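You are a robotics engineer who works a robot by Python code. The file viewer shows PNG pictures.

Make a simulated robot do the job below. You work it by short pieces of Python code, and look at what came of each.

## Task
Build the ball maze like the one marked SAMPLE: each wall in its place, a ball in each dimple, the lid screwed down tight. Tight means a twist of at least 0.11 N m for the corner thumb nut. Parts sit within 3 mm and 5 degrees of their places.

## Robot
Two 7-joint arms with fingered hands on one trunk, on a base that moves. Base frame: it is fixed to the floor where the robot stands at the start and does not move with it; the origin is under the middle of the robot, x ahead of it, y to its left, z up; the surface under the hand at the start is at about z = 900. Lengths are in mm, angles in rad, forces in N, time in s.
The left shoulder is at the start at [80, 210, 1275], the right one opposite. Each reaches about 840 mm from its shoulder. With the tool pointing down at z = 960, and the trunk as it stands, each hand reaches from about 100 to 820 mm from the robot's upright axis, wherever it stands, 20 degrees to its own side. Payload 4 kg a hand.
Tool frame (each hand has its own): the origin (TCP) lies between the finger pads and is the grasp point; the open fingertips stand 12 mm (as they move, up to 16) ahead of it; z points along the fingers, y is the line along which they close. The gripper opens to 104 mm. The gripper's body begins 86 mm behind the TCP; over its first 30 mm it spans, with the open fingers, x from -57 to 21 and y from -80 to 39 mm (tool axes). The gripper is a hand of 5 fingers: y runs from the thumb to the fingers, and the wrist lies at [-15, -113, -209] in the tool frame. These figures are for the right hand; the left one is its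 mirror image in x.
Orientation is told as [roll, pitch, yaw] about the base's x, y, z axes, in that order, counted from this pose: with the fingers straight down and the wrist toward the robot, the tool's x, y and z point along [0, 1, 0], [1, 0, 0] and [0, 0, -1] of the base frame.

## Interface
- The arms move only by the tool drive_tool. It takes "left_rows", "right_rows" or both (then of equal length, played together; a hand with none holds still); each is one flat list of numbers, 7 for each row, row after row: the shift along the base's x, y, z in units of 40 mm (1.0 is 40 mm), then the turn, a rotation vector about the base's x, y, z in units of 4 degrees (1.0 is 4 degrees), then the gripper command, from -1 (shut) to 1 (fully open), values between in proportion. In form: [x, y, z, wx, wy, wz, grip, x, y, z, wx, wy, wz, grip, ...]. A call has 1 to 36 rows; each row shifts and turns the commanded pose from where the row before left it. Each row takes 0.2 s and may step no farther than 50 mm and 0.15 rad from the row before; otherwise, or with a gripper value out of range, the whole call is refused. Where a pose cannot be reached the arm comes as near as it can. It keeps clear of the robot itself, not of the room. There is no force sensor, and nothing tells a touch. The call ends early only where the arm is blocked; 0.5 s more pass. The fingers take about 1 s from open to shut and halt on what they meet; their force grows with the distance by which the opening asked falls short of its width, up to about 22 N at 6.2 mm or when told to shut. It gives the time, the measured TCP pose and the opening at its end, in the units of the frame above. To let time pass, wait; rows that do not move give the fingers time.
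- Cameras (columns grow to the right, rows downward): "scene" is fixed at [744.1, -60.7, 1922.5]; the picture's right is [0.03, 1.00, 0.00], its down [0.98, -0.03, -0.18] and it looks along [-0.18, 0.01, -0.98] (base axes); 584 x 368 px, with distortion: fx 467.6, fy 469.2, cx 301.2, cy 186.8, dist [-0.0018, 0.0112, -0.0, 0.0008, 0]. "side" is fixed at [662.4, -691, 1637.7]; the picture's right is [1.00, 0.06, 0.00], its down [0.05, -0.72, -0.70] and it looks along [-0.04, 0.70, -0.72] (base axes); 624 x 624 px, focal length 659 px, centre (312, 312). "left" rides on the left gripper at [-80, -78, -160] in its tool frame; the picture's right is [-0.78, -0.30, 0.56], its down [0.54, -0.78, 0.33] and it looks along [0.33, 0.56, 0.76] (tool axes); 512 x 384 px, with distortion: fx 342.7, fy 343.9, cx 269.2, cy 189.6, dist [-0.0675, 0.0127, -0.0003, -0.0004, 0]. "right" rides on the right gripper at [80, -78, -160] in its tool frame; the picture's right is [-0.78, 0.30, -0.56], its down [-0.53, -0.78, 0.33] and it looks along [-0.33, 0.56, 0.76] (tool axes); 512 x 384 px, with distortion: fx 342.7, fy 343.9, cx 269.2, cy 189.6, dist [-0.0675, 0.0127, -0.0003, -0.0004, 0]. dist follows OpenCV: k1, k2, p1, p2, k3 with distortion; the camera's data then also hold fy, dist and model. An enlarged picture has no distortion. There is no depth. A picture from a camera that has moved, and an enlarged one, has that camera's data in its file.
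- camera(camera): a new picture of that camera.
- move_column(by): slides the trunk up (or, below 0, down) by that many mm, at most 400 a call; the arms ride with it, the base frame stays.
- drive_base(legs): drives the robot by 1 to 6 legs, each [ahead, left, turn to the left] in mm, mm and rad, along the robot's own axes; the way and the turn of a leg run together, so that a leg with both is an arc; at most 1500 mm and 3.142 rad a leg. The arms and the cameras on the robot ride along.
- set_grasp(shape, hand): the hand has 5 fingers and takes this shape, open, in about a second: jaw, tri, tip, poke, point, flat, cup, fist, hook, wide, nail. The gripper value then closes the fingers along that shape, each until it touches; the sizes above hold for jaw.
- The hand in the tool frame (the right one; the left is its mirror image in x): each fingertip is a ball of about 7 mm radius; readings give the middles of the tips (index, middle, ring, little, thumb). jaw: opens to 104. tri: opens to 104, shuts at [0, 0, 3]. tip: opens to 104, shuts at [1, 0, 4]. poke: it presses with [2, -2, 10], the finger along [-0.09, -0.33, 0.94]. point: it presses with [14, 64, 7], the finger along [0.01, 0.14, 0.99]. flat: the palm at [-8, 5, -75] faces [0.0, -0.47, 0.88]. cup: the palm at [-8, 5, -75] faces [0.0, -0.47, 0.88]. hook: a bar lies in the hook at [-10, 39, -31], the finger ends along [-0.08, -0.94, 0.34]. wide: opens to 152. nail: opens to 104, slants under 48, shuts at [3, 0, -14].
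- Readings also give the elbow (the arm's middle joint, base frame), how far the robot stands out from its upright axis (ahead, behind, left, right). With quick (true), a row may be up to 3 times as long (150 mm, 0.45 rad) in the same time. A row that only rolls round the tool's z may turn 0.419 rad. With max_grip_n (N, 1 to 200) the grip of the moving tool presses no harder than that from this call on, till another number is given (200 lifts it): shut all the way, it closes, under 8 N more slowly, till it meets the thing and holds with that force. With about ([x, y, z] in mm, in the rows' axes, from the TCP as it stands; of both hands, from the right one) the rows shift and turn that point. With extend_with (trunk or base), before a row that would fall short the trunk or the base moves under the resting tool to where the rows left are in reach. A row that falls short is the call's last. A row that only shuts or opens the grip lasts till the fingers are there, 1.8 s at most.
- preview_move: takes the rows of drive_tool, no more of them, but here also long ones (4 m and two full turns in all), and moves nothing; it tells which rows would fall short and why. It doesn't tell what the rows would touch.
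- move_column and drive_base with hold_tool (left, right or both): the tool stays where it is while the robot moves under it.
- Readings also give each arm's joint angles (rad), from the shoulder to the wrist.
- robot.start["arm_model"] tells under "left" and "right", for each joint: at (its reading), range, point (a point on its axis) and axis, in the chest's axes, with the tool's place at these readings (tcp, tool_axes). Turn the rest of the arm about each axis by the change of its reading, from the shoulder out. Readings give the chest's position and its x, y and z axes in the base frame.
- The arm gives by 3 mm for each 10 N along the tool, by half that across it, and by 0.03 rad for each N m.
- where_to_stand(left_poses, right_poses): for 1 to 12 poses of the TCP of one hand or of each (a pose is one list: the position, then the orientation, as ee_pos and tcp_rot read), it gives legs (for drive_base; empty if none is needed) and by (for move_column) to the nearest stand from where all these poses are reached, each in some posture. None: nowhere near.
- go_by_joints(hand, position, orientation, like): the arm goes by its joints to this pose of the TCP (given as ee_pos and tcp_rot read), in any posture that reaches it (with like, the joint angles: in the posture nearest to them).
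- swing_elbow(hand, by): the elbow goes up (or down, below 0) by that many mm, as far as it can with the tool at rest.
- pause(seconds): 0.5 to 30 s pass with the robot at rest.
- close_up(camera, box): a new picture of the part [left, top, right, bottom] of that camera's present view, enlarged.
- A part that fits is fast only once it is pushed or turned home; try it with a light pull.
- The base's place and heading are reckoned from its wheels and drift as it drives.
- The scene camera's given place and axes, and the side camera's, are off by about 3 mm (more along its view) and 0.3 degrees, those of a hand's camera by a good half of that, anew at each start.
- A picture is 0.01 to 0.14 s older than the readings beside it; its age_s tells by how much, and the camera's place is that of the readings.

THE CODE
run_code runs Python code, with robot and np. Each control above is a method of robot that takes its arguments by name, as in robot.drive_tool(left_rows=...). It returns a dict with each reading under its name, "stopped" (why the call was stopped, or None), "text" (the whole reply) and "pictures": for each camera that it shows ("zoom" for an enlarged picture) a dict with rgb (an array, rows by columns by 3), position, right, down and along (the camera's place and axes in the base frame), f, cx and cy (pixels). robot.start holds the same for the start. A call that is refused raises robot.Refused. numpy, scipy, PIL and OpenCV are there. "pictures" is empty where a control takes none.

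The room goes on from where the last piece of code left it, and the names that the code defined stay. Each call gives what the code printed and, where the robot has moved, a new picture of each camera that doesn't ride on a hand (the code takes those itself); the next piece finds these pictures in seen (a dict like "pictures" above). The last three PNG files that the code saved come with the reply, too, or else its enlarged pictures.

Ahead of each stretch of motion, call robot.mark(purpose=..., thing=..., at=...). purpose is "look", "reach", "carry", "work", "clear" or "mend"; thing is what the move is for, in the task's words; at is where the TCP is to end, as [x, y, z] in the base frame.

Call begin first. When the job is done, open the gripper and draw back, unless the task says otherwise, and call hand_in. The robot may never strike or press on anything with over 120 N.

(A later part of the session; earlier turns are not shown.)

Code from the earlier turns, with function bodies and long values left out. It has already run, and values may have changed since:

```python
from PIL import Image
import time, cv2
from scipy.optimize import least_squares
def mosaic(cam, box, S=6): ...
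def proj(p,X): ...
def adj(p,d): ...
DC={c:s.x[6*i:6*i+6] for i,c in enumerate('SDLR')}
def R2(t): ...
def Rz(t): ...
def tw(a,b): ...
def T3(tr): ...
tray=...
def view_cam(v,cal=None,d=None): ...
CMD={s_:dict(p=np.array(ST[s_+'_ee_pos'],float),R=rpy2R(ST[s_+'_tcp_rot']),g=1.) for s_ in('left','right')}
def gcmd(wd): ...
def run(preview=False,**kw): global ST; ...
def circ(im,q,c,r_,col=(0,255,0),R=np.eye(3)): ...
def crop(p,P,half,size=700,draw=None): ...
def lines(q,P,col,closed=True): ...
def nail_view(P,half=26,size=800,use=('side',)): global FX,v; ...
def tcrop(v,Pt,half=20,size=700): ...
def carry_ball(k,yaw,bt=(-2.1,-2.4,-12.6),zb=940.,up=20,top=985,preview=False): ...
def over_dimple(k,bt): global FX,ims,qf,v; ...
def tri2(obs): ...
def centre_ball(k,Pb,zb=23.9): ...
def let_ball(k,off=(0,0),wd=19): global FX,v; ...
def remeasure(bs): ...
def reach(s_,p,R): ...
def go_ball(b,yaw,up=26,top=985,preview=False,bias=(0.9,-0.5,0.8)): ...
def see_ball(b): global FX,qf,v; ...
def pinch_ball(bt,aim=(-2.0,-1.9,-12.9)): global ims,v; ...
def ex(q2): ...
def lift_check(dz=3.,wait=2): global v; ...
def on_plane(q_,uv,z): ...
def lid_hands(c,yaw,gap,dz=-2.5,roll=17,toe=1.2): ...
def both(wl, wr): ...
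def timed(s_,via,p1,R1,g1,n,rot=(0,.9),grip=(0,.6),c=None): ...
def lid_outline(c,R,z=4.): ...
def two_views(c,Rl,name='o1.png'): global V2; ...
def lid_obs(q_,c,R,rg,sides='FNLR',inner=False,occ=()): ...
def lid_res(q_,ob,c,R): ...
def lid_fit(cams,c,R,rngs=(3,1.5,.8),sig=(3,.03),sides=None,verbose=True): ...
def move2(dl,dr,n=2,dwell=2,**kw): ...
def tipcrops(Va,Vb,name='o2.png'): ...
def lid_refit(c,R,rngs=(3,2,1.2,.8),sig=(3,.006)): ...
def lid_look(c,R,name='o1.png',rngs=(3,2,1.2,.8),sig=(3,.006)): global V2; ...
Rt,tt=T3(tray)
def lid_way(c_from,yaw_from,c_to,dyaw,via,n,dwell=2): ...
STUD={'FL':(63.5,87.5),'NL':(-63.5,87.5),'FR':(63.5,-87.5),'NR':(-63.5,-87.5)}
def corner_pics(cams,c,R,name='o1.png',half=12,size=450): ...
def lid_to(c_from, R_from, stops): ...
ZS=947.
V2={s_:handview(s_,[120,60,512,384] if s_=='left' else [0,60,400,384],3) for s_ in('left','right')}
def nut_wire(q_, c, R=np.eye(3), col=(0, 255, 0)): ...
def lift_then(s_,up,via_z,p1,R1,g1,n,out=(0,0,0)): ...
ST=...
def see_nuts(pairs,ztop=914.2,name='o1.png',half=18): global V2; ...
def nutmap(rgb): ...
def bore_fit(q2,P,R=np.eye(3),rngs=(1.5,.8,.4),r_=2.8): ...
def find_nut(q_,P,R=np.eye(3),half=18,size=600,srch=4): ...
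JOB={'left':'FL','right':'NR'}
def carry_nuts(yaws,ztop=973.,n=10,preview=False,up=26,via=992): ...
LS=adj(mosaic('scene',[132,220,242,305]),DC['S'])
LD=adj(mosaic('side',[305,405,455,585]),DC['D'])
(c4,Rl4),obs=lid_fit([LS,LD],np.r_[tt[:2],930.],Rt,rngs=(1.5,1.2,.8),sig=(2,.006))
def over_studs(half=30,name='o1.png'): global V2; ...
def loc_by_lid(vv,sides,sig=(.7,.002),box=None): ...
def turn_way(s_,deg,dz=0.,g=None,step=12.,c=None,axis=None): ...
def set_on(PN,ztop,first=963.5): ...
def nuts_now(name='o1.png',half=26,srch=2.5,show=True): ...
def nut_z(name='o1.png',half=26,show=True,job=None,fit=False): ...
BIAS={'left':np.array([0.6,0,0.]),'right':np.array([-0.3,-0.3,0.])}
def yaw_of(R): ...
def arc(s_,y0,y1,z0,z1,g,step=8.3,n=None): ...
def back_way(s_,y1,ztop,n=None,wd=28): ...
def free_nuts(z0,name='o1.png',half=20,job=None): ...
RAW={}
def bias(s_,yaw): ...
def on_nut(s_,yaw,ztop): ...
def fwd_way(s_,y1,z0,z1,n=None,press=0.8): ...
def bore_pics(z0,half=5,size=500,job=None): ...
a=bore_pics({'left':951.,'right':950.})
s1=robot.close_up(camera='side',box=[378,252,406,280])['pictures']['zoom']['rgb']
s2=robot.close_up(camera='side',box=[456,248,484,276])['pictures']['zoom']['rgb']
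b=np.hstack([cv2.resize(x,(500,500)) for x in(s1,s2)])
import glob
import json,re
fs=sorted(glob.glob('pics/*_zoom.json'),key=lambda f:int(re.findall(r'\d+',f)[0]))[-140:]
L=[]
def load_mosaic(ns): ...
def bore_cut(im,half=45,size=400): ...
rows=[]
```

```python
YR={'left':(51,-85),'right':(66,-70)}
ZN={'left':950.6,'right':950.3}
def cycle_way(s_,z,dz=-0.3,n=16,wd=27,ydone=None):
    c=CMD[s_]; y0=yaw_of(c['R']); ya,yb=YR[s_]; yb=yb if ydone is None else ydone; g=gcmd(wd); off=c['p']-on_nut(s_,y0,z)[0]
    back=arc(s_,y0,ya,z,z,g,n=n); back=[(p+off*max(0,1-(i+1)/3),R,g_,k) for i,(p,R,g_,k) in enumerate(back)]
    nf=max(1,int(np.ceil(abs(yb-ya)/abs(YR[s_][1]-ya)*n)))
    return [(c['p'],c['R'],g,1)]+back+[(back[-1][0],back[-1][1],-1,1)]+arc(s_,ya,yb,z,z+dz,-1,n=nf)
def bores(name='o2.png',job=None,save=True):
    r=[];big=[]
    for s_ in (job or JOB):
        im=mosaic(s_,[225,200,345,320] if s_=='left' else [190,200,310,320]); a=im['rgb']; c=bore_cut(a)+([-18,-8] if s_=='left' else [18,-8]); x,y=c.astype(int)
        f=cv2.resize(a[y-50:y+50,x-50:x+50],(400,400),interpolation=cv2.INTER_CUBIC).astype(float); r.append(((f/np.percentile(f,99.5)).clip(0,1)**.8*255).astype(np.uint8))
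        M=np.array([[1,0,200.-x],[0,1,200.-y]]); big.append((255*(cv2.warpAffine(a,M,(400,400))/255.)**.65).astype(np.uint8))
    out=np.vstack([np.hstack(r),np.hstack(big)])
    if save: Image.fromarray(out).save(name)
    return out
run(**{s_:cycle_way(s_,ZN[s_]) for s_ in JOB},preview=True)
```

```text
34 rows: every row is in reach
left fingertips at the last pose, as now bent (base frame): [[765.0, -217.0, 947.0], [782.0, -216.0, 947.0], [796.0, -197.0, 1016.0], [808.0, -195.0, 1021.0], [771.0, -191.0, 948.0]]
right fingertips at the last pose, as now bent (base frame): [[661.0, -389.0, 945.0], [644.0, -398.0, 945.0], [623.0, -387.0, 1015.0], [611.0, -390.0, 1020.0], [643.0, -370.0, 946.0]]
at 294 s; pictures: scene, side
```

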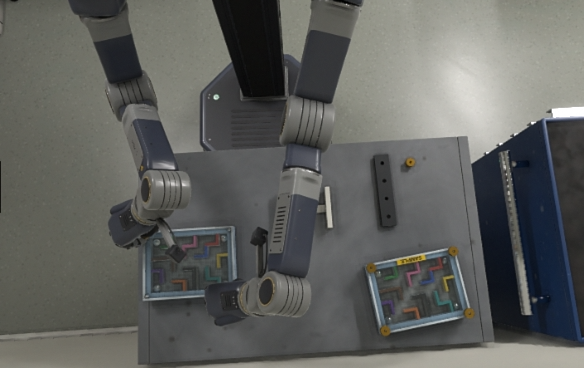

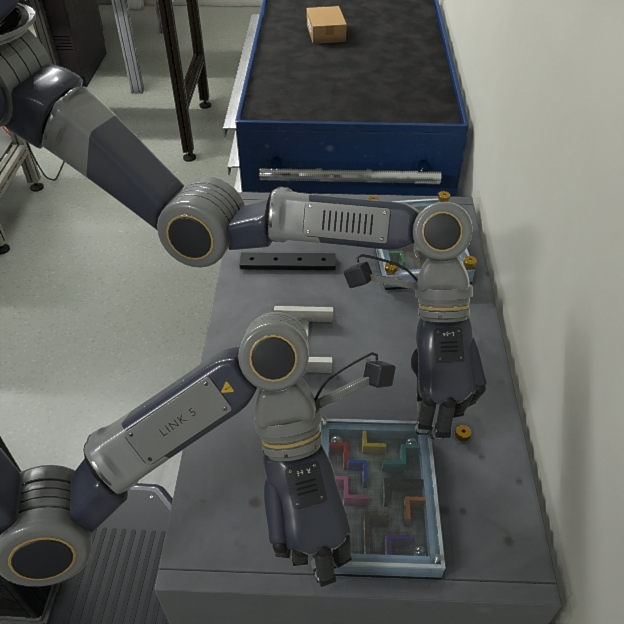

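```python
NSTROKE={'FL':1,'NR':1}
def do_cycle(grip=14,n=16,**kw):
    ways={s_:cycle_way(s_,ZN[s_],n=n,**kw) for s_ in JOB}
    robot.mark(purpose='work',thing='thumb nuts',at=[round(float(x),1) for x in ways[list(JOB)[-1]][-1][0]])
    run(**ways,max_grip_n=grip)
    for s_ in JOB: ZN[s_]-=0.3; NSTROKE[JOB[s_]]=NSTROKE.get(JOB[s_],0)+1
    print([ST[s_+'_fingertips'][i] for s_ in JOB for i in(0,1,4)],NSTROKE)
do_cycle()
free_nuts(ZN); bores();
```

```text
left t 303.5 pos [ 770.9 -203.2  950. ] rot [  0.06   0.23 -85.54] err [ 0.8   0.46 -0.63] [ 0.19 -0.08 -0.55] w 13.4 tips [-9.5, 13.1, 3.9] [-0.1, -13.7, 2.1] elbow [477.6, -36.1, 1129.8] q [-0.28  1.12  0.2   0.51  0.45 -1.45 -1.33] chest [153.3, -173.8, 1275.3]  
right t 303.5 pos [ 648.4 -382.2  948.8] rot [  0.06   0.   -70.24] err [-0.53 -0.64 -2.08] [-0.03 -0.09 -0.25] w 10.8 tips [9.2, 11.3, 3.3] [-1.7, -14.3, 2.9] elbow [363.4, -398.6, 1004.3] q [ 0.05  0.52 -0.45  1.58 -0.48 -2.    1.35] chest [153.3, -173.8, 1275.3]  
[[-9.5, 13.1, 3.9], [8.6, 10.5, 4.1], [-0.1, -13.7, 2.1], [9.2, 11.3, 3.3], [-9.1, 11.8, 3.6], [-1.7, -14.3, 2.9]] {'FL': 2, 'NR': 2}
left d [0.56 0.4  0.38] [-0.06 -0.04 -0.11] {'F': 34, 'N': 12, 'L': 42, 'R': 2} of 93
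true minus command [1.45 0.13 0.41] [ 0.14 -0.04 -0.6 ]
  nut (assumed) in tool [-0.59  1.02 -0.19]
right d [ 0.38 -0.04  0.89] [ 0.01 -0.04 -0.04] {'F': 18, 'N': 18, 'R': 32} of 71
true minus command [-0.33 -0.83 -0.88] [-0.01 -0.11 -0.24]
  nut (assumed) in tool [-0.08  0.48 -0.88]
at 303 s; pictures: scene, side, o1.png, o2.png
```

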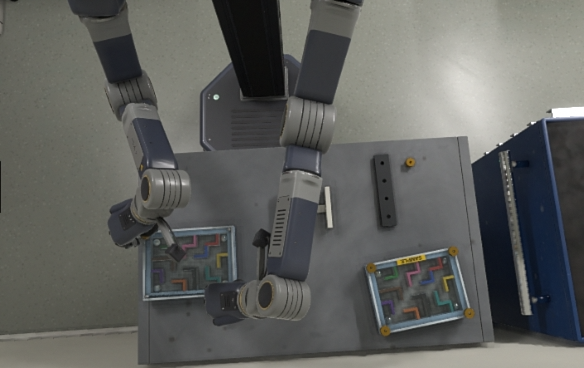

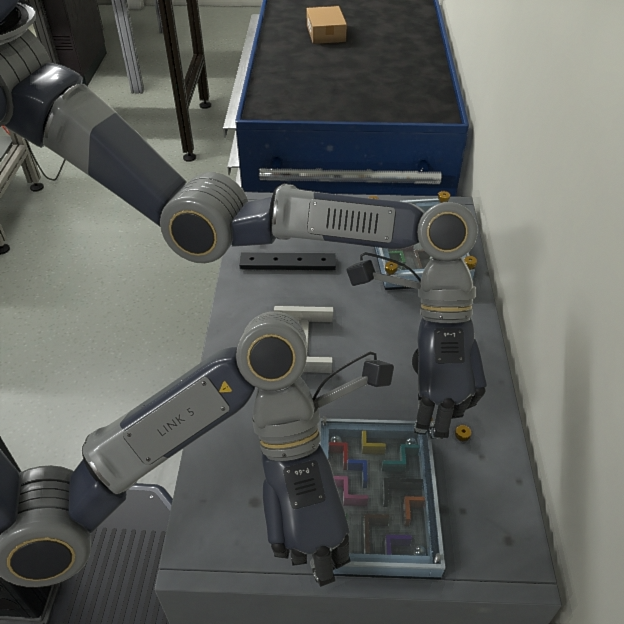

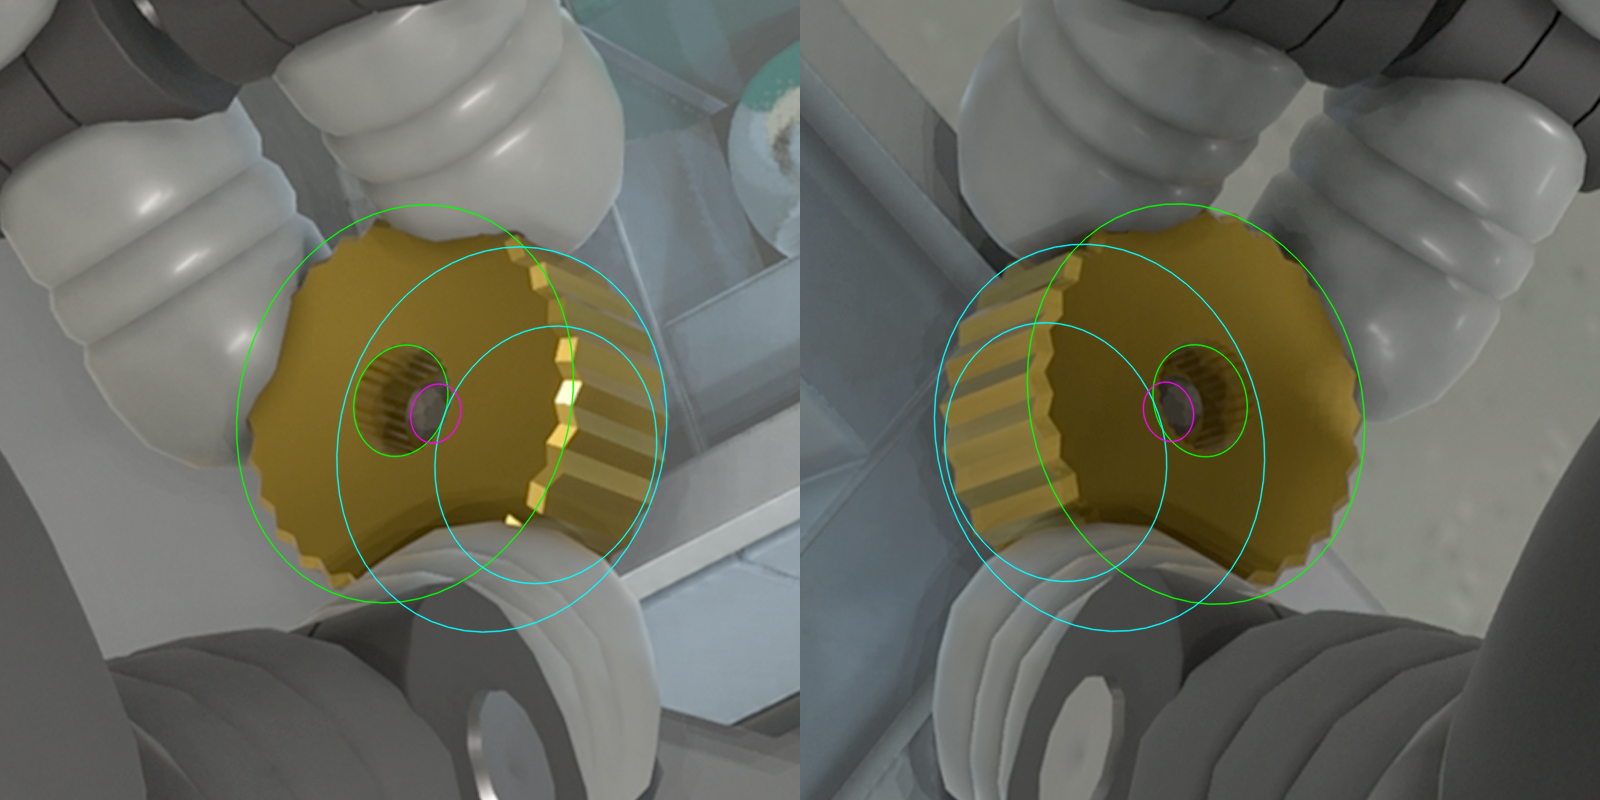

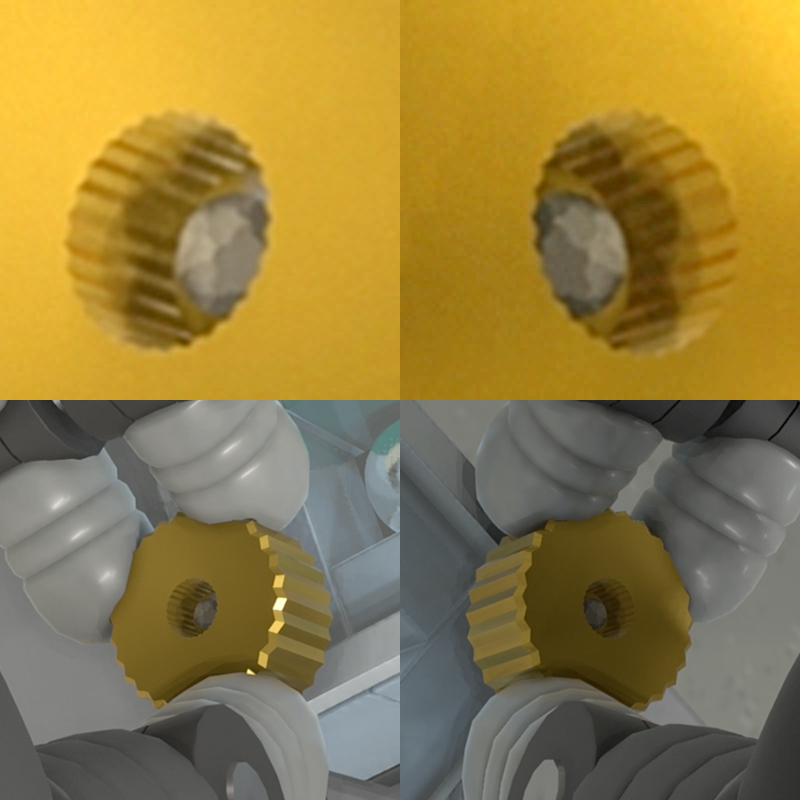

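```python
ims=[]
for i in range(2):
    do_cycle(); 
    for s_ in JOB: ZN[s_]-=0.08
    ims.append(bores(save=False))
Image.fromarray(np.hstack(ims)).save('o2.png')
free_nuts(ZN)
```

```text
left t 312.4 pos [ 771.6 -203.7  951.1] rot [ -0.06   0.06 -85.49] err [ 1.5  -0.04  0.77] [ 0.01  0.02 -0.49] w 9.9 tips [-8.8, 10.5, 3.9] [0.2, -13.1, 2.5] elbow [481.1, -40.9, 1125.8] q [-0.28  1.12  0.19  0.51  0.45 -1.45 -1.33] chest [152.4, -173.0, 1275.0]  
right t 312.4 pos [ 648.  -380.9  949.8] rot [  0.11   0.06 -70.19] err [-0.93  0.66 -0.78] [ 0.05 -0.13 -0.19] w 11.6 tips [9.2, 11.3, 3.3] [0.3, -14.5, 3.3] elbow [361.9, -396.2, 1008.3] q [ 0.05  0.52 -0.45  1.58 -0.47 -2.    1.35] chest [152.4, -173.0, 1275.0]  
[[-8.8, 10.5, 3.9], [9.9, 13.0, 4.2], [0.2, -13.1, 2.5], [9.2, 11.3, 3.3], [-9.1, 11.8, 3.6], [0.3, -14.5, 3.3]] {'FL': 3, 'NR': 3}
left t 321.7 pos [ 773.3 -202.8  950.8] rot [ -0.06  -0.11 -85.2 ] err [3.2  0.86 0.85] [-0.17  0.01 -0.21] w 11.8 tips [-7.8, 13.7, 3.9] [0.2, -13.1, 2.5] elbow [479.7, -37.3, 1125.8] q [-0.27  1.12  0.2   0.51  0.45 -1.45 -1.33] chest [152.9, -173.3, 1274.7]  
right t 321.7 pos [ 647.6 -382.2  949.6] rot [  0.11   0.   -70.19] err [-1.33 -0.64 -0.6 ] [-0.01 -0.15 -0.19] w 11.0 tips [8.3, 12.3, 4.3] [0.4, -14.4, 3.4] elbow [359.7, -393.3, 1004.3] q [ 0.05  0.52 -0.44  1.58 -0.48 -2.    1.36] chest [152.9, -173.3, 1274.7]  
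[[-7.8, 13.7, 3.9], [8.4, 11.4, 3.1], [0.2, -13.1, 2.5], [8.3, 12.3, 4.3], [-8.9, 10.9, 3.3], [0.4, -14.4, 3.4]] {'FL': 4, 'NR': 4}
left d [-1.71 -0.1   0.59] [-0.08 -0.03 -0.12] {'F': 35, 'N': 12, 'L': 41, 'R': 2} of 91
true minus command [1.59 0.44 1.13] [-0.25 -0.03 -0.29]
  nut (assumed) in tool [-0.77  1.31  0.62]
right d [-0.81 -0.43  0.37] [-0.   -0.02 -0.1 ] {'F': 18, 'N': 19, 'R': 34} of 76
true minus command [-1.57 -0.77 -0.2 ] [-0.02 -0.16 -0.31]
  nut (assumed) in tool [ 1.06  0.95 -0.12]
at 322 s; pictures: scene, side, o2.png, o1.png
```

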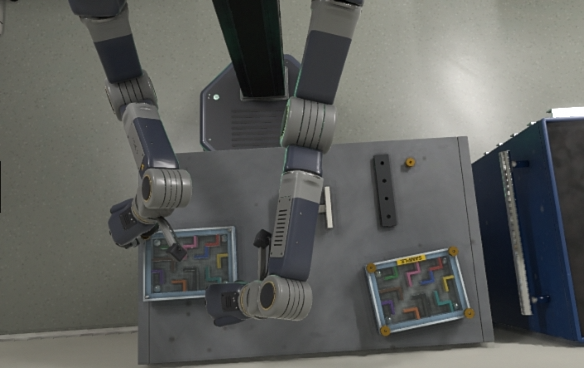

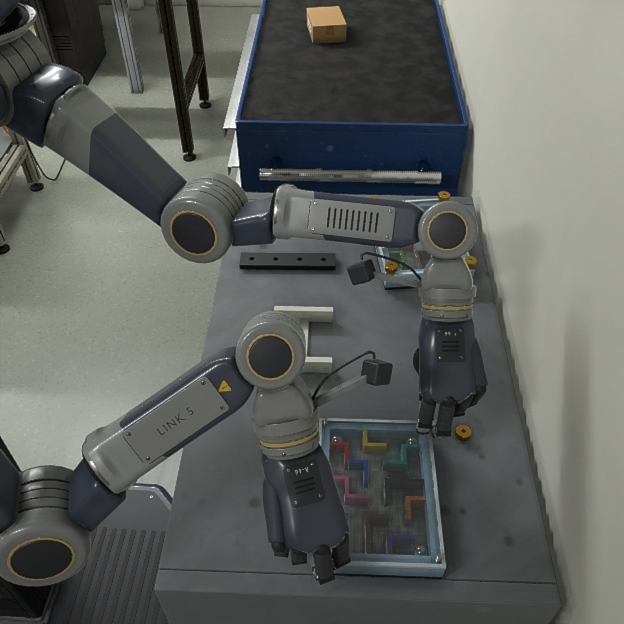

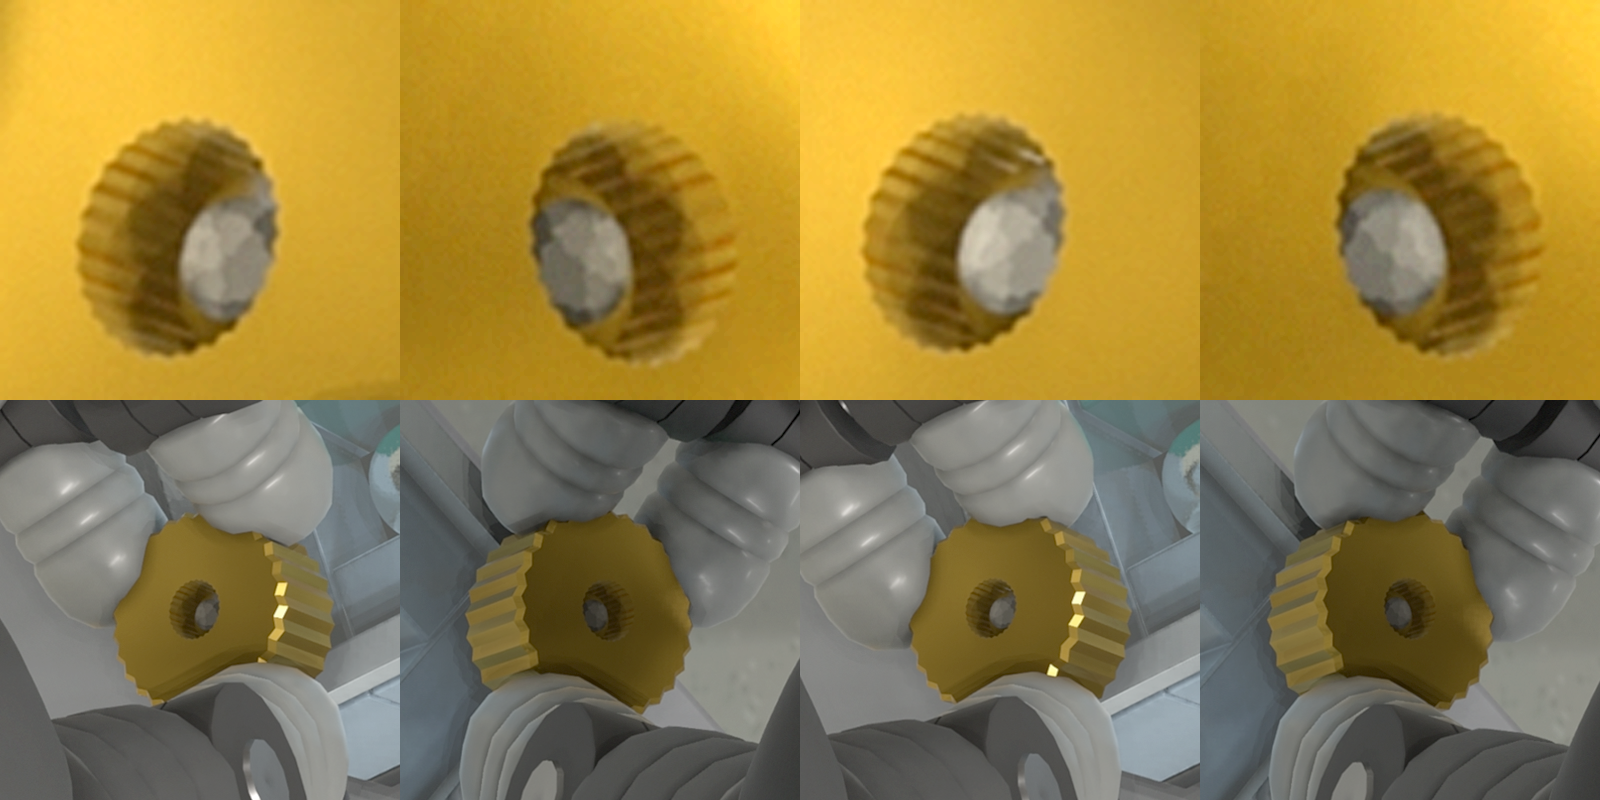

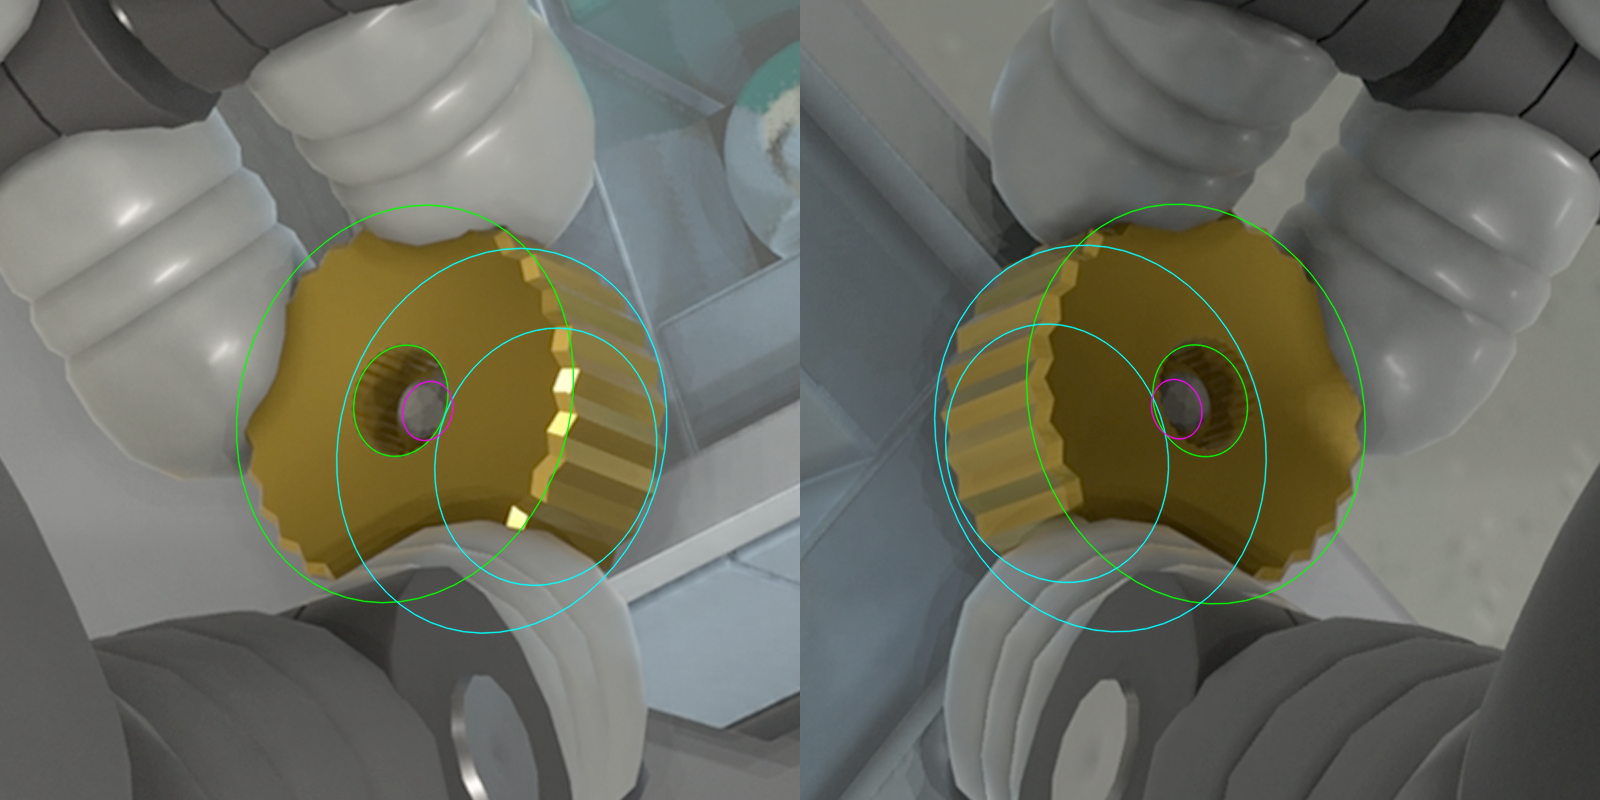

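```python
ims=[]
for i in range(2):
    do_cycle(grip=200)
    ims.append(bores(save=False))
Image.fromarray(np.hstack(ims)).save('o2.png')
free_nuts(ZN)
```

```text
left t 330.9 pos [ 771.  -203.   950.1] rot [ -0.23   0.06 -85.37] err [0.9  0.66 0.53] [-0.01  0.19 -0.38] w 11.4 tips [-8.9, 11.1, 4.1] [0.2, -11.5, 2.2] elbow [476.5, -37.1, 1127.7] q [-0.28  1.12  0.21  0.51  0.44 -1.45 -1.33] chest [152.9, -172.7, 1275.0]  
right t 330.9 pos [ 649.  -381.4  950.7] rot [  0.    -0.11 -70.07] err [0.07 0.16 0.88] [-0.15 -0.08 -0.08] w 9.3 tips [9.5, 10.2, 4.7] [-0.2, -13.8, 1.8] elbow [362.2, -400.2, 1005.4] q [ 0.06  0.53 -0.47  1.58 -0.46 -2.01  1.36] chest [152.9, -172.7, 1275.0]  
[[-8.9, 11.1, 4.1], [10.0, 13.0, 3.1], [0.2, -11.5, 2.2], [9.5, 10.2, 4.7], [-10.4, 12.5, 3.7], [-0.2, -13.8, 1.8]] {'FL': 5, 'NR': 5}
left t 340.2 pos [ 772.6 -202.4  950.5] rot [ -0.11   0.   -85.54] err [2.5  1.26 1.23] [-0.06  0.07 -0.55] w 7.1 tips [-8.0, 14.4, 4.7] [-1.1, -11.5, 2.9] elbow [479.2, -40.1, 1126.1] q [-0.28  1.13  0.21  0.5   0.44 -1.45 -1.34] chest [153.2, -173.2, 1274.8]  
right t 340.2 pos [ 648.1 -382.4  949.5] rot [  0.11  -0.4  -70.19] err [-0.83 -0.84 -0.02] [-0.38 -0.29 -0.19] w 10.2 tips [9.2, 12.7, 3.6] [-2.4, -12.4, 1.7] elbow [363.2, -395.6, 1007.6] q [ 0.06  0.52 -0.47  1.58 -0.48 -2.01  1.36] chest [153.2, -173.2, 1274.8]  
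[[-8.0, 14.4, 4.7], [7.6, 10.1, 3.4], [-1.1, -11.5, 2.9], [9.2, 12.7, 3.6], [-9.8, 10.6, 3.8], [-2.4, -12.4, 1.7]] {'FL': 6, 'NR': 6}
left d [0.85 0.29 0.12] [-0.04 -0.07 -0.56] {'F': 37, 'N': 10, 'L': 41, 'R': 2} of 91
true minus command [4.1  1.17 1.26] [-0.03  0.02 -1.06]
  nut (assumed) in tool [-3.3   1.88  0.66]
right d [ 0.22 -0.24  0.26] [-0.   -0.03 -0.47] {'F': 18, 'N': 19, 'R': 32} of 70
true minus command [-0.5  -0.43  0.09] [-0.37 -0.27 -0.67]
  nut (assumed) in tool [-0.05  0.91  0.1 ]
at 340 s; pictures: scene, side, o2.png, o1.png
```

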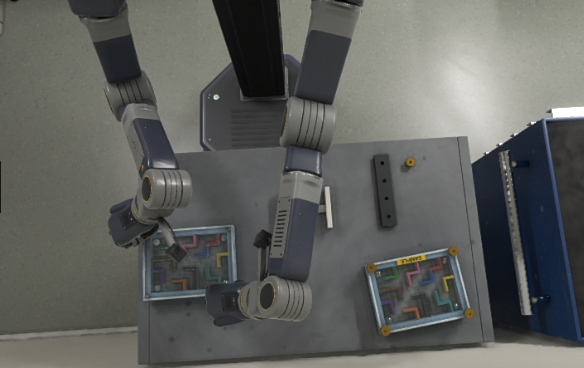

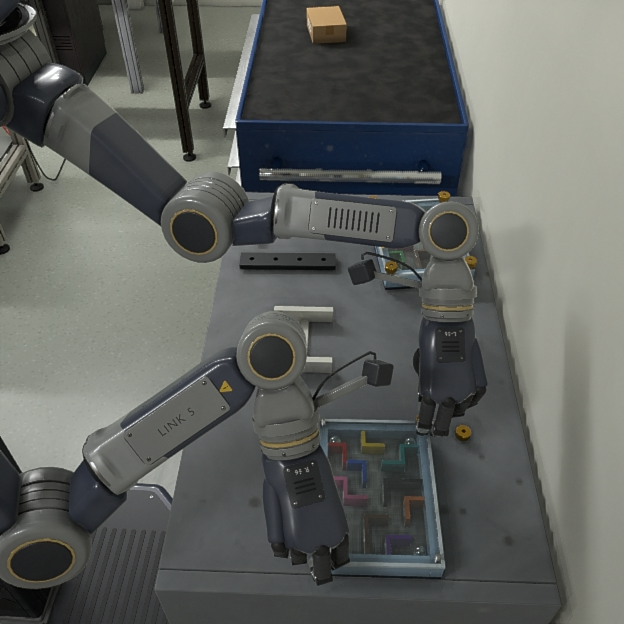

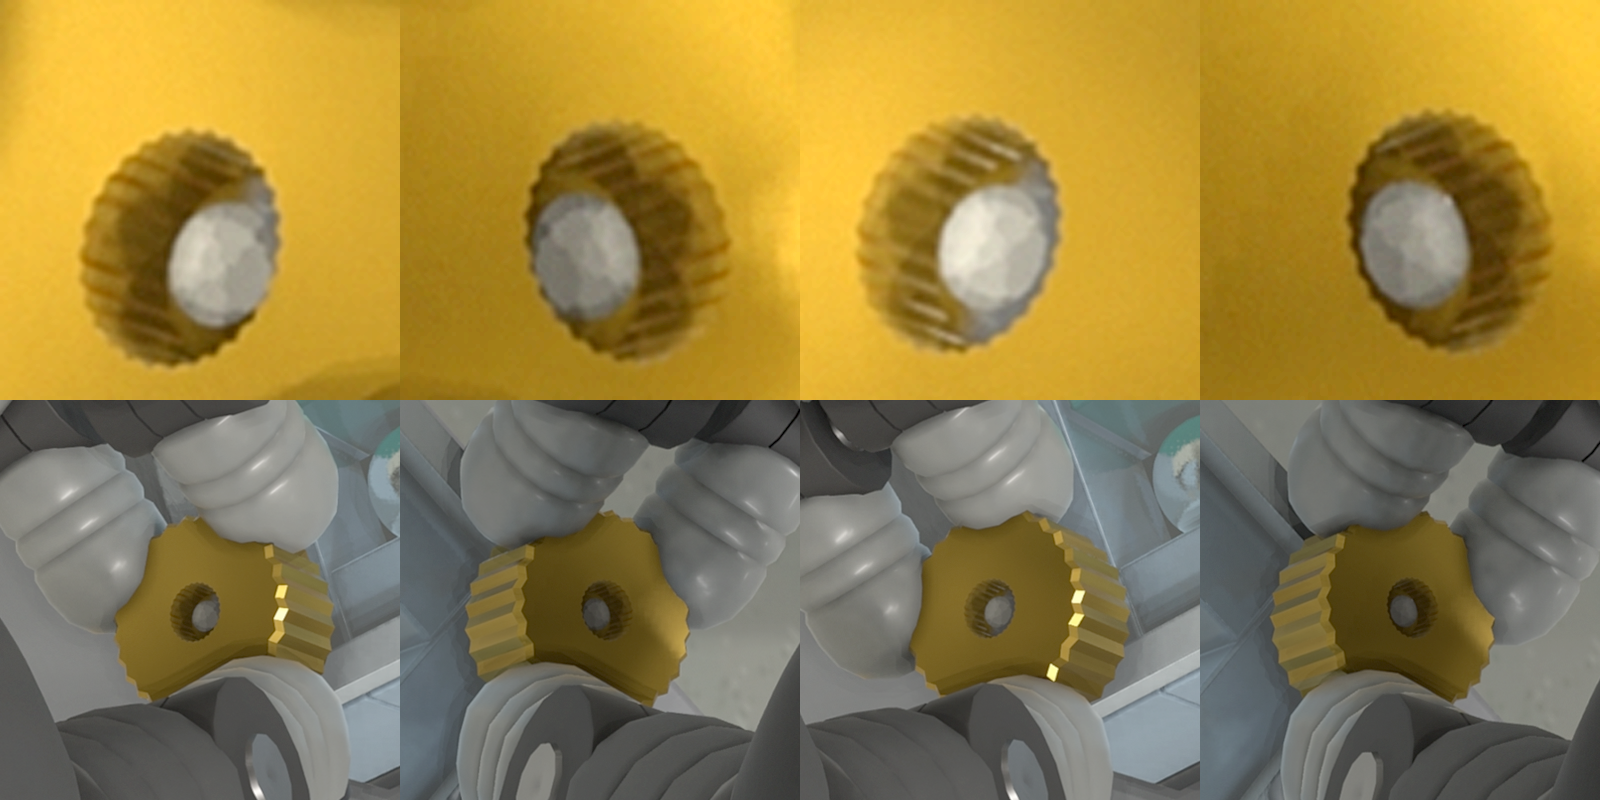

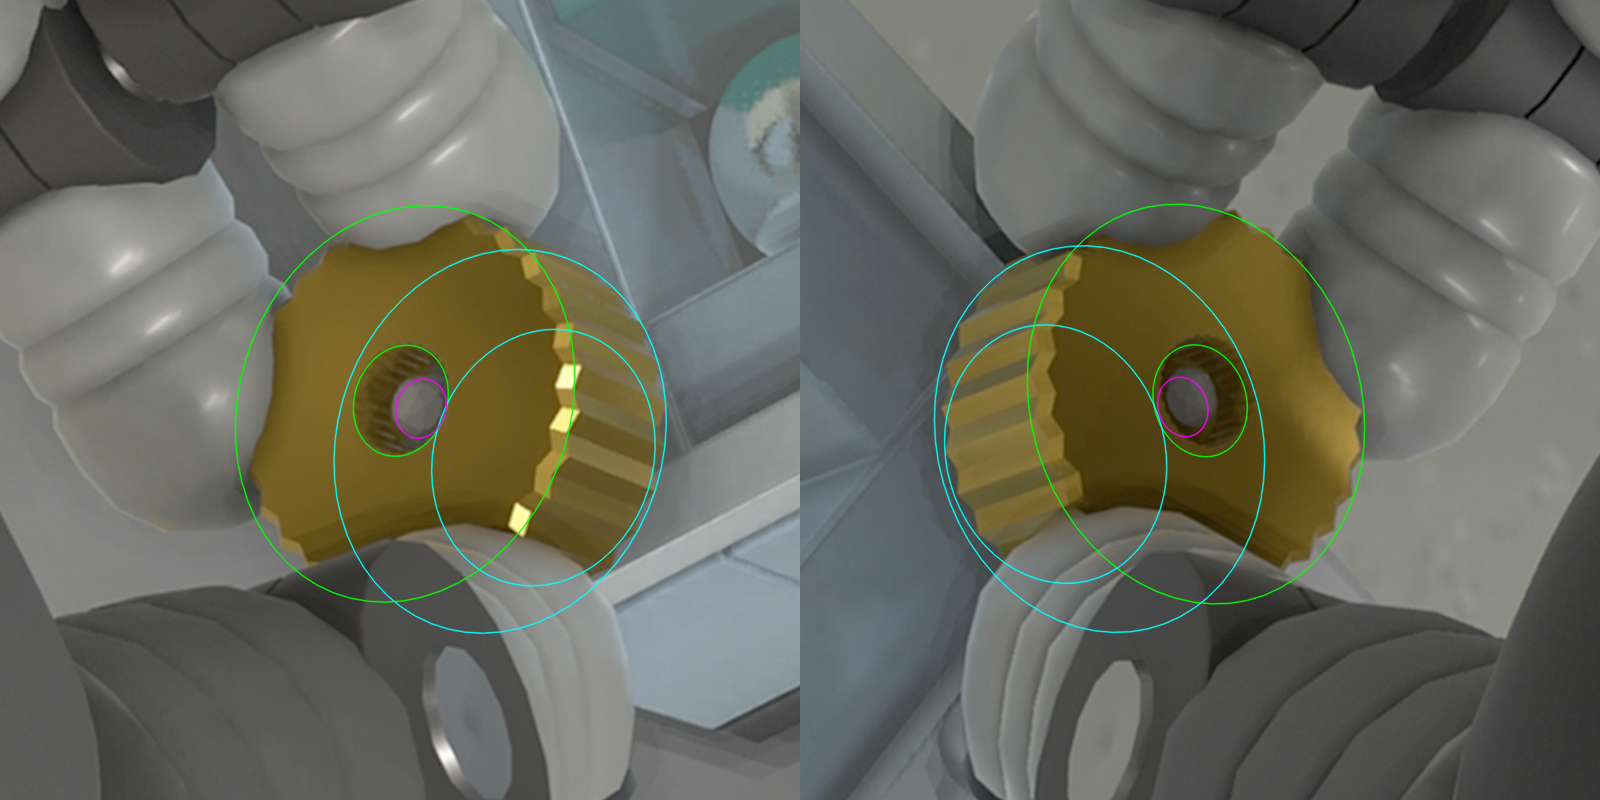

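```python
tray_0=tray.copy(); c4_0,Rl4_0=c4.copy(),Rl4.copy()
def tray_now(update=False,name='o3.png'):
    global c4,Rl4,tray,Rt,tt,LS,LD
    LS=adj(mosaic('scene',[132,220,242,305]),DC['S']); LD=adj(mosaic('side',[305,405,455,585]),DC['D']); x=np.zeros(3)
    ps=lambda x:(c4+[x[0],x[1],0],Rz(x[2])@Rl4)
    for rg in(2.5,1.5,.9):
        obs=[lid_obs(q_,*ps(x),rg) for q_ in(LS,LD)]
        s=least_squares(lambda x:np.concatenate([np.arcsinh(lid_res(q_,o,*ps(x))/.15) for q_,o in zip((LS,LD),obs)]),x,x_scale=[1,1,.01],loss='soft_l1'); x=s.x
    c,R=ps(x); print('tray moved',x[:2].round(2),'%.2f deg'%np.degrees(x[2]),[int((np.abs(lid_res(q_,o,c,R))<.3).sum()) for q_,o in zip((LS,LD),obs)],[len(o) for o in obs])
    if update:
        tray=tray.copy(); tray[:2]=c[:2]+R2(x[2])@(tray[:2]-c4[:2]); tray[2]+=x[2]; c4,Rl4=c,R; Rt,tt=T3(tray)
    ims=[]
    for q_ in(LS,LD):
        q2=crop(q_,c,135,800); lines(q2,lid_outline(c,R),(255,255,0))
        for k in STUD: circ(q2['rgb'],q2,np.r_[tw(*STUD[k]),ZS],2.5,(255,0,255))
        ims.append(q2['rgb'])
    Image.fromarray(np.hstack(ims)).save(name); return x
tray_now(update=True); print({k:tw(*STUD[k]).round(1) for k in STUD})
```

```text
tray moved [-0.87  0.14] 0.60 deg [164, 121] [169, 125]
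{'FL': array([ 771.2, -203.7]), 'NL': array([ 644.3, -208.4]), 'FR': array([ 777.6, -378.6]), 'NR': array([ 650.7, -383.3])}
at 340 s; pictures: o3.png
```

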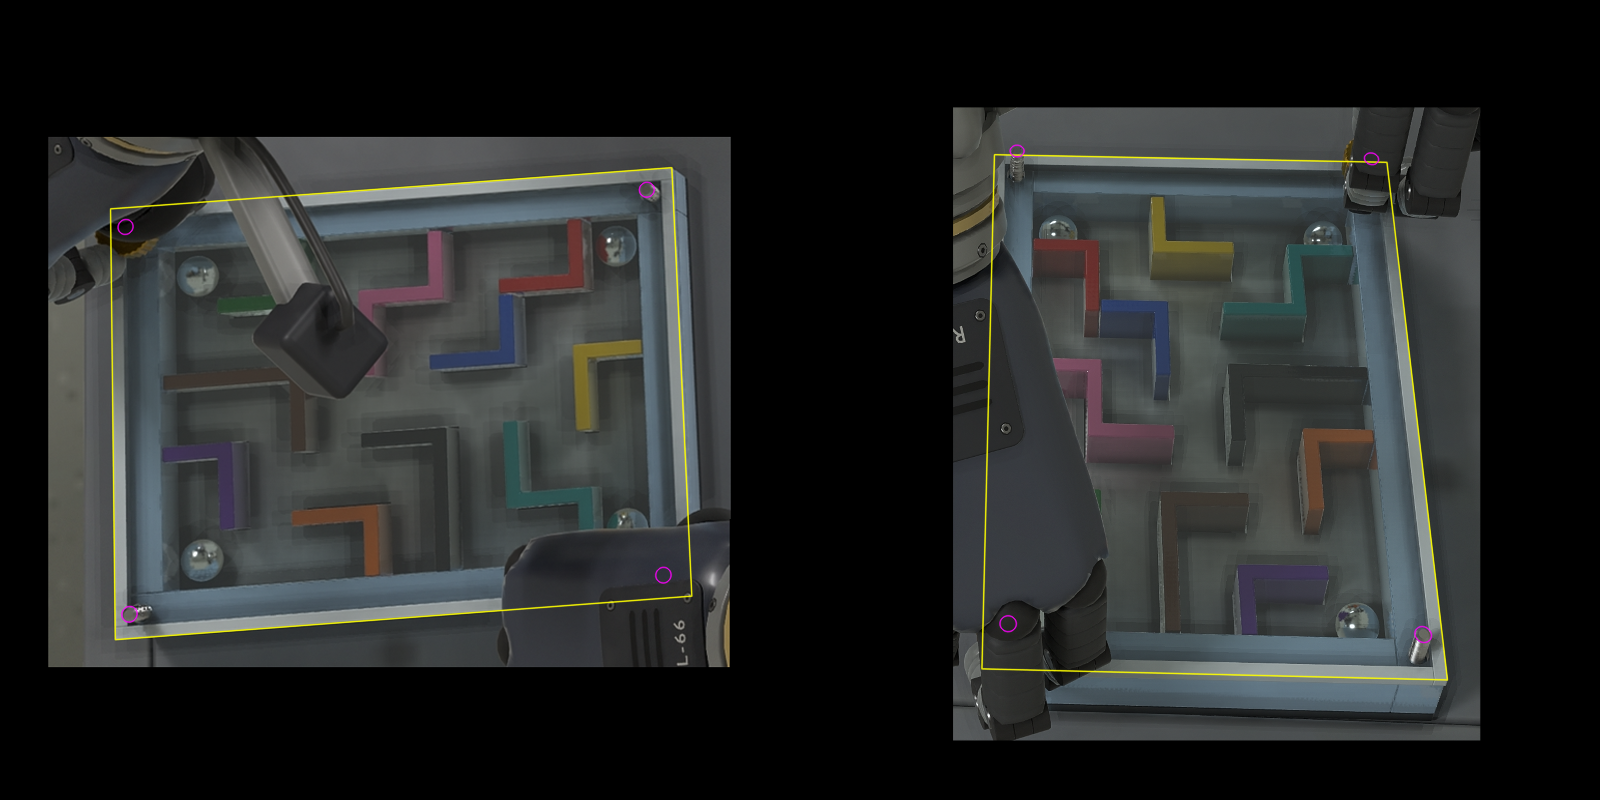

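```python
def bias(s_,yaw):
    if s_=='left' and JOB[s_]=='FL':
        t=np.clip((yaw+80)/65,0,1); return np.array([1.5,0.4,1.0])*(1-t)+np.array([1.7,0.1,1.3])*t
    return BIAS[s_]
BIAS['right']=np.array([-0.6,-0.4,0.])
print(ZN); ZN={'left':948.7,'right':948.5}
do_cycle(grip=200); bores(); free_nuts(ZN)
```

```text
{'left': 948.9400000000002, 'right': 948.6400000000001}
left t 349.5 pos [ 769.  -202.8  950.3] rot [  0.     0.   -85.54] err [1.57 0.43 1.96] [-0.05 -0.04 -0.55] w 10.2 tips [-7.6, 11.6, 3.8] [0.4, -13.0, 2.0] elbow [477.4, -37.3, 1124.5] q [-0.28  1.1   0.21  0.54  0.44 -1.46 -1.33] chest [151.8, -173.7, 1275.0]  
right t 349.5 pos [ 648.3 -382.6  949.4] rot [ -0.29  -0.17 -70.13] err [-0.88 -0.65  0.32] [-0.31  0.17 -0.14] w 8.1 tips [10.0, 9.6, 3.9] [1.3, -13.0, 3.1] elbow [364.2, -401.6, 1007.1] q [ 0.07  0.53 -0.48  1.57 -0.46 -2.01  1.37] chest [151.8, -173.7, 1275.0]  
[[-7.6, 11.6, 3.8], [8.2, 11.3, 3.9], [0.4, -13.0, 2.0], [10.0, 9.6, 3.9], [-8.0, 13.0, 4.0], [1.3, -13.0, 3.1]] {'FL': 7, 'NR': 7}
left d [-1.28  0.61 -0.14] [-0.04  0.02  0.13] {'F': 34, 'N': 13, 'L': 41, 'R': 3} of 95
true minus command [0.67 0.2  1.61] [-0.03  0.02 -0.36]
  nut (assumed) in tool [1.05 0.87 0.61]
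right d [0.06 0.52 0.47] [ 0.01 -0.01  0.01] {'F': 18, 'N': 20, 'R': 31} of 70
true minus command [-0.3  -0.15  0.75] [-0.23  0.14 -0.18]
  nut (assumed) in tool [-0.56  1.13  0.76]
at 349 s; pictures: scene, side, o2.png, o1.png
```

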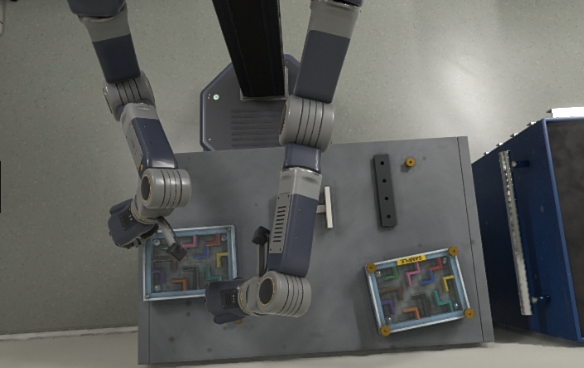

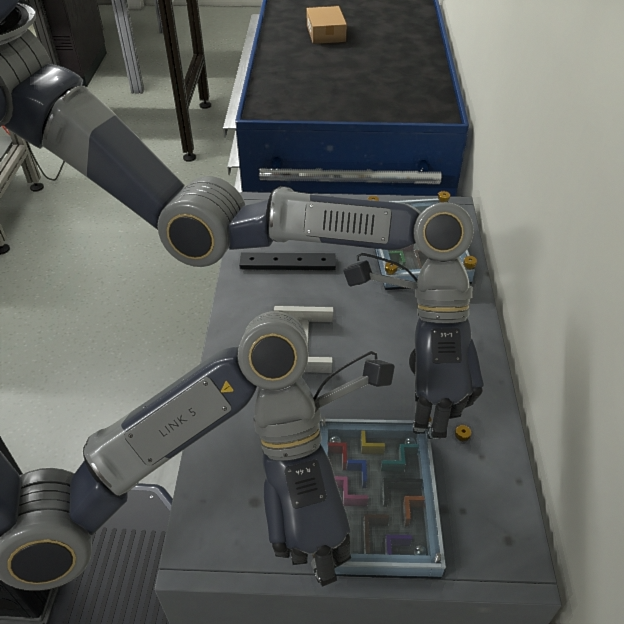

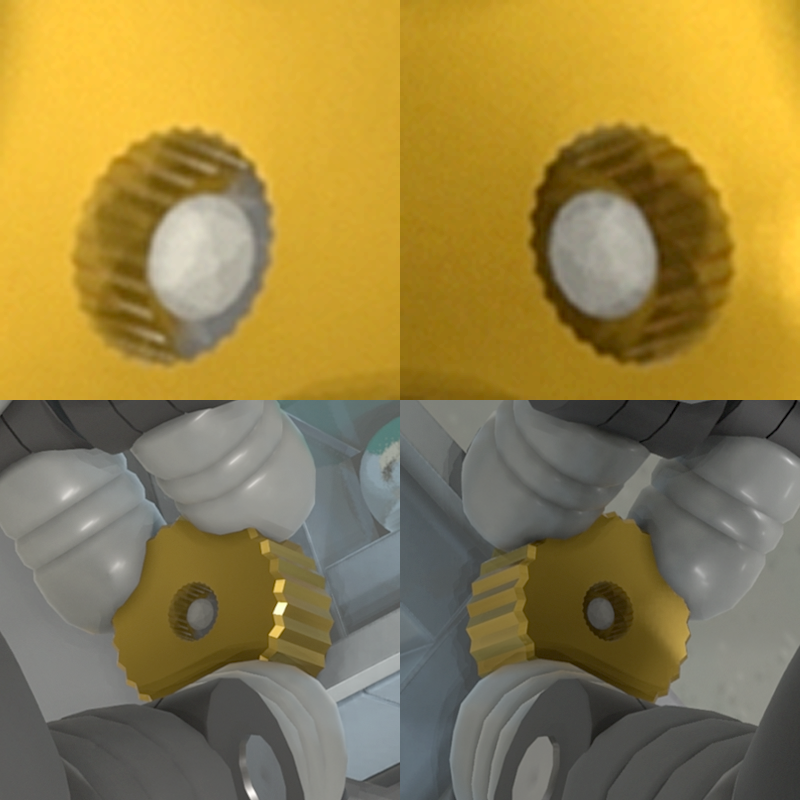

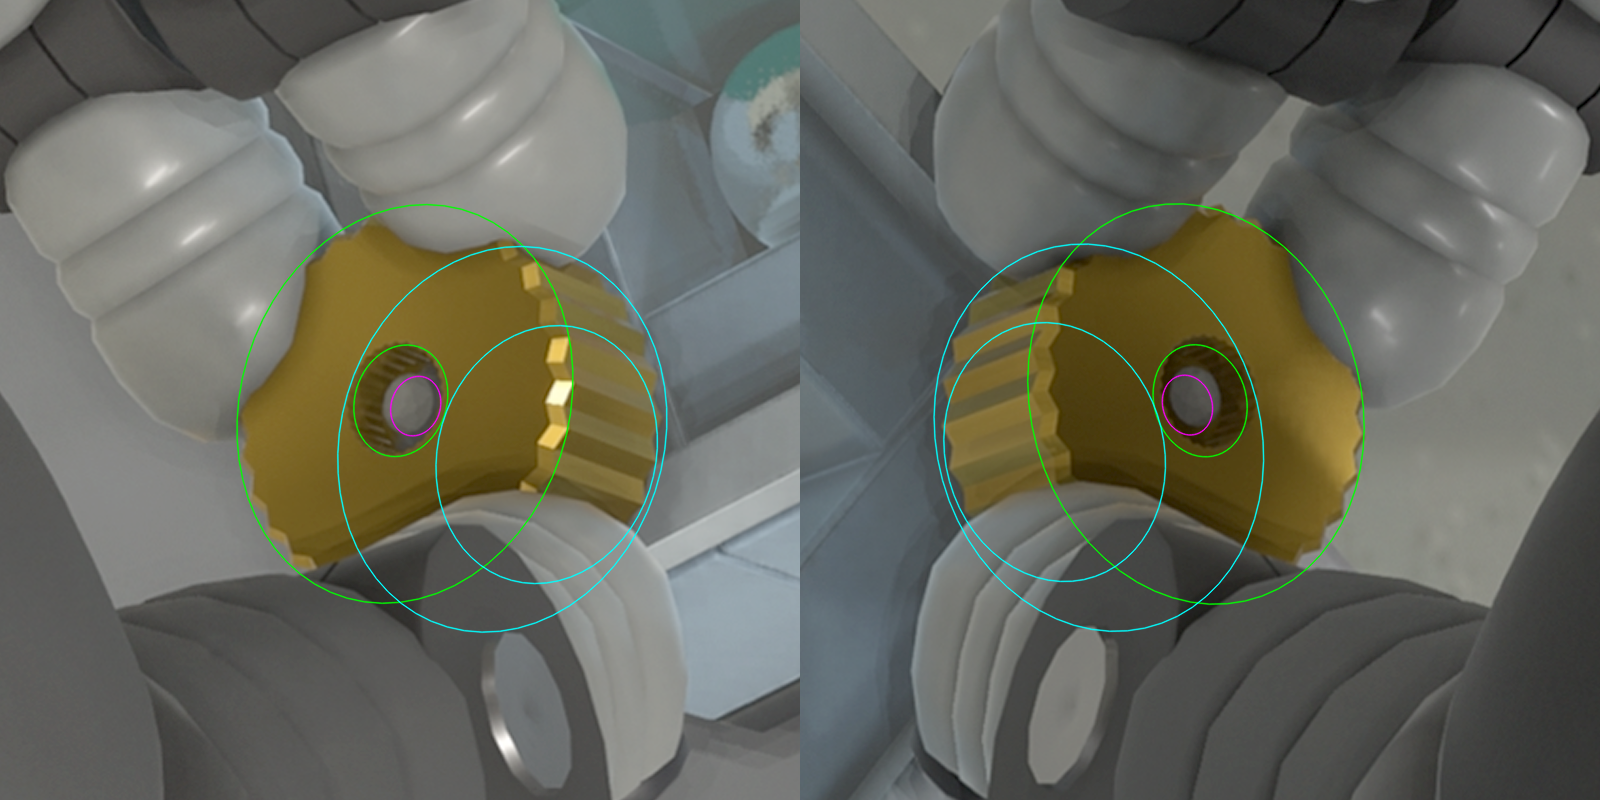

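```python
ZN={'left':948.2,'right':948.0}
def nut_pics(job=None,half=190):
    r=[]
    for s_ in (job or JOB):
        im=mosaic(s_,[225,200,345,320] if s_=='left' else [190,200,310,320]); a=im['rgb']; x,y=(np.array([im['cx'],im['cy']])+([14,445] if s_=='left' else [-14,445])).astype(int)
        M=np.array([[1,0,half-float(x)],[0,1,half-float(y)]]); r.append((255*(cv2.warpAffine(a,M,(2*half,2*half))/255.)**.6).astype(np.uint8))
    return r
ways={s_:cycle_way(s_,ZN[s_])[:18] for s_ in JOB}
robot.mark(purpose='work',thing='thumb nuts',at=[round(float(x),1) for x in ways['right'][-1][0]])
run(**ways,max_grip_n=200)
PIC=[nut_pics()]
def turn_on(deg,dz=0.):
    ways={}
    for s_ in JOB:
        y0=yaw_of(CMD[s_]['R']); ways[s_]=arc(s_,y0,y0-deg,ZN[s_],ZN[s_]+dz,-1,step=7.6); ZN[s_]+=dz
    run(**ways,max_grip_n=200); PIC.append(nut_pics())
def show_pics(name='o1.png',last=4):
    Image.fromarray(np.vstack([np.hstack([p[i] for p in PIC[-last:]]) for i in range(len(PIC[-1]))])).save(name)
turn_on(75,-.15); show_pics(); bores();
```

```text
left t 355.6 pos [ 767.8 -205.1  949.4] rot [ 0.11 -0.06 50.59] err [ 0.75 -0.28  1.56] [ 0.07  0.01 -0.41] w 11.9 tips [-8.5, 11.7, 3.6] [-0.4, -13.6, 2.9] elbow [425.2, -127.9, 1121.1] q [-0.68  1.09  0.23  0.56 -0.85 -1.55  1.42] chest [153.5, -174.3, 1275.3]  
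right t 355.6 pos [ 647.6 -383.1  948.4] rot [ 0.46 -0.06 66.  ] err [-1.15  0.69 -0.48] [ 0.19  0.35 -0.  ] w 11.7 tips [9.1, 10.4, 4.7] [0.5, -13.6, 2.1] elbow [350.3, -477.9, 1017.4] q [ 0.62  0.6  -0.5   1.48  0.91 -1.72 -1.04] chest [153.5, -174.3, 1275.3]  
left t 358.7 pos [ 767.4 -202.2  948.9] rot [ -0.11   0.11 -24.24] err [0.85 1.53 1.17] [-0.1   0.11 -0.25] w 11.0 tips [-8.5, 11.7, 3.6] [0.9, -12.6, 1.9] elbow [397.8, -70.4, 1050.1] q [-0.53  0.79  0.26  1.12 -0.1  -1.24 -0.14] chest [153.0, -173.9, 1275.3]  
right t 358.7 pos [ 647.4 -384.5  950.1] rot [ 0.11  0.11 -8.82] err [-0.98 -1.89  1.37] [0.08 0.05 0.16] w 10.2 tips [9.1, 10.4, 4.7] [-1.7, -13.5, 1.4] elbow [288.2, -425.2, 982.8] q [ 0.46  0.31 -0.55  1.87 -0.   -1.51  0.27] chest [153.0, -173.9, 1275.3]
at 359 s; pictures: scene, side, o1.png, o2.png
```

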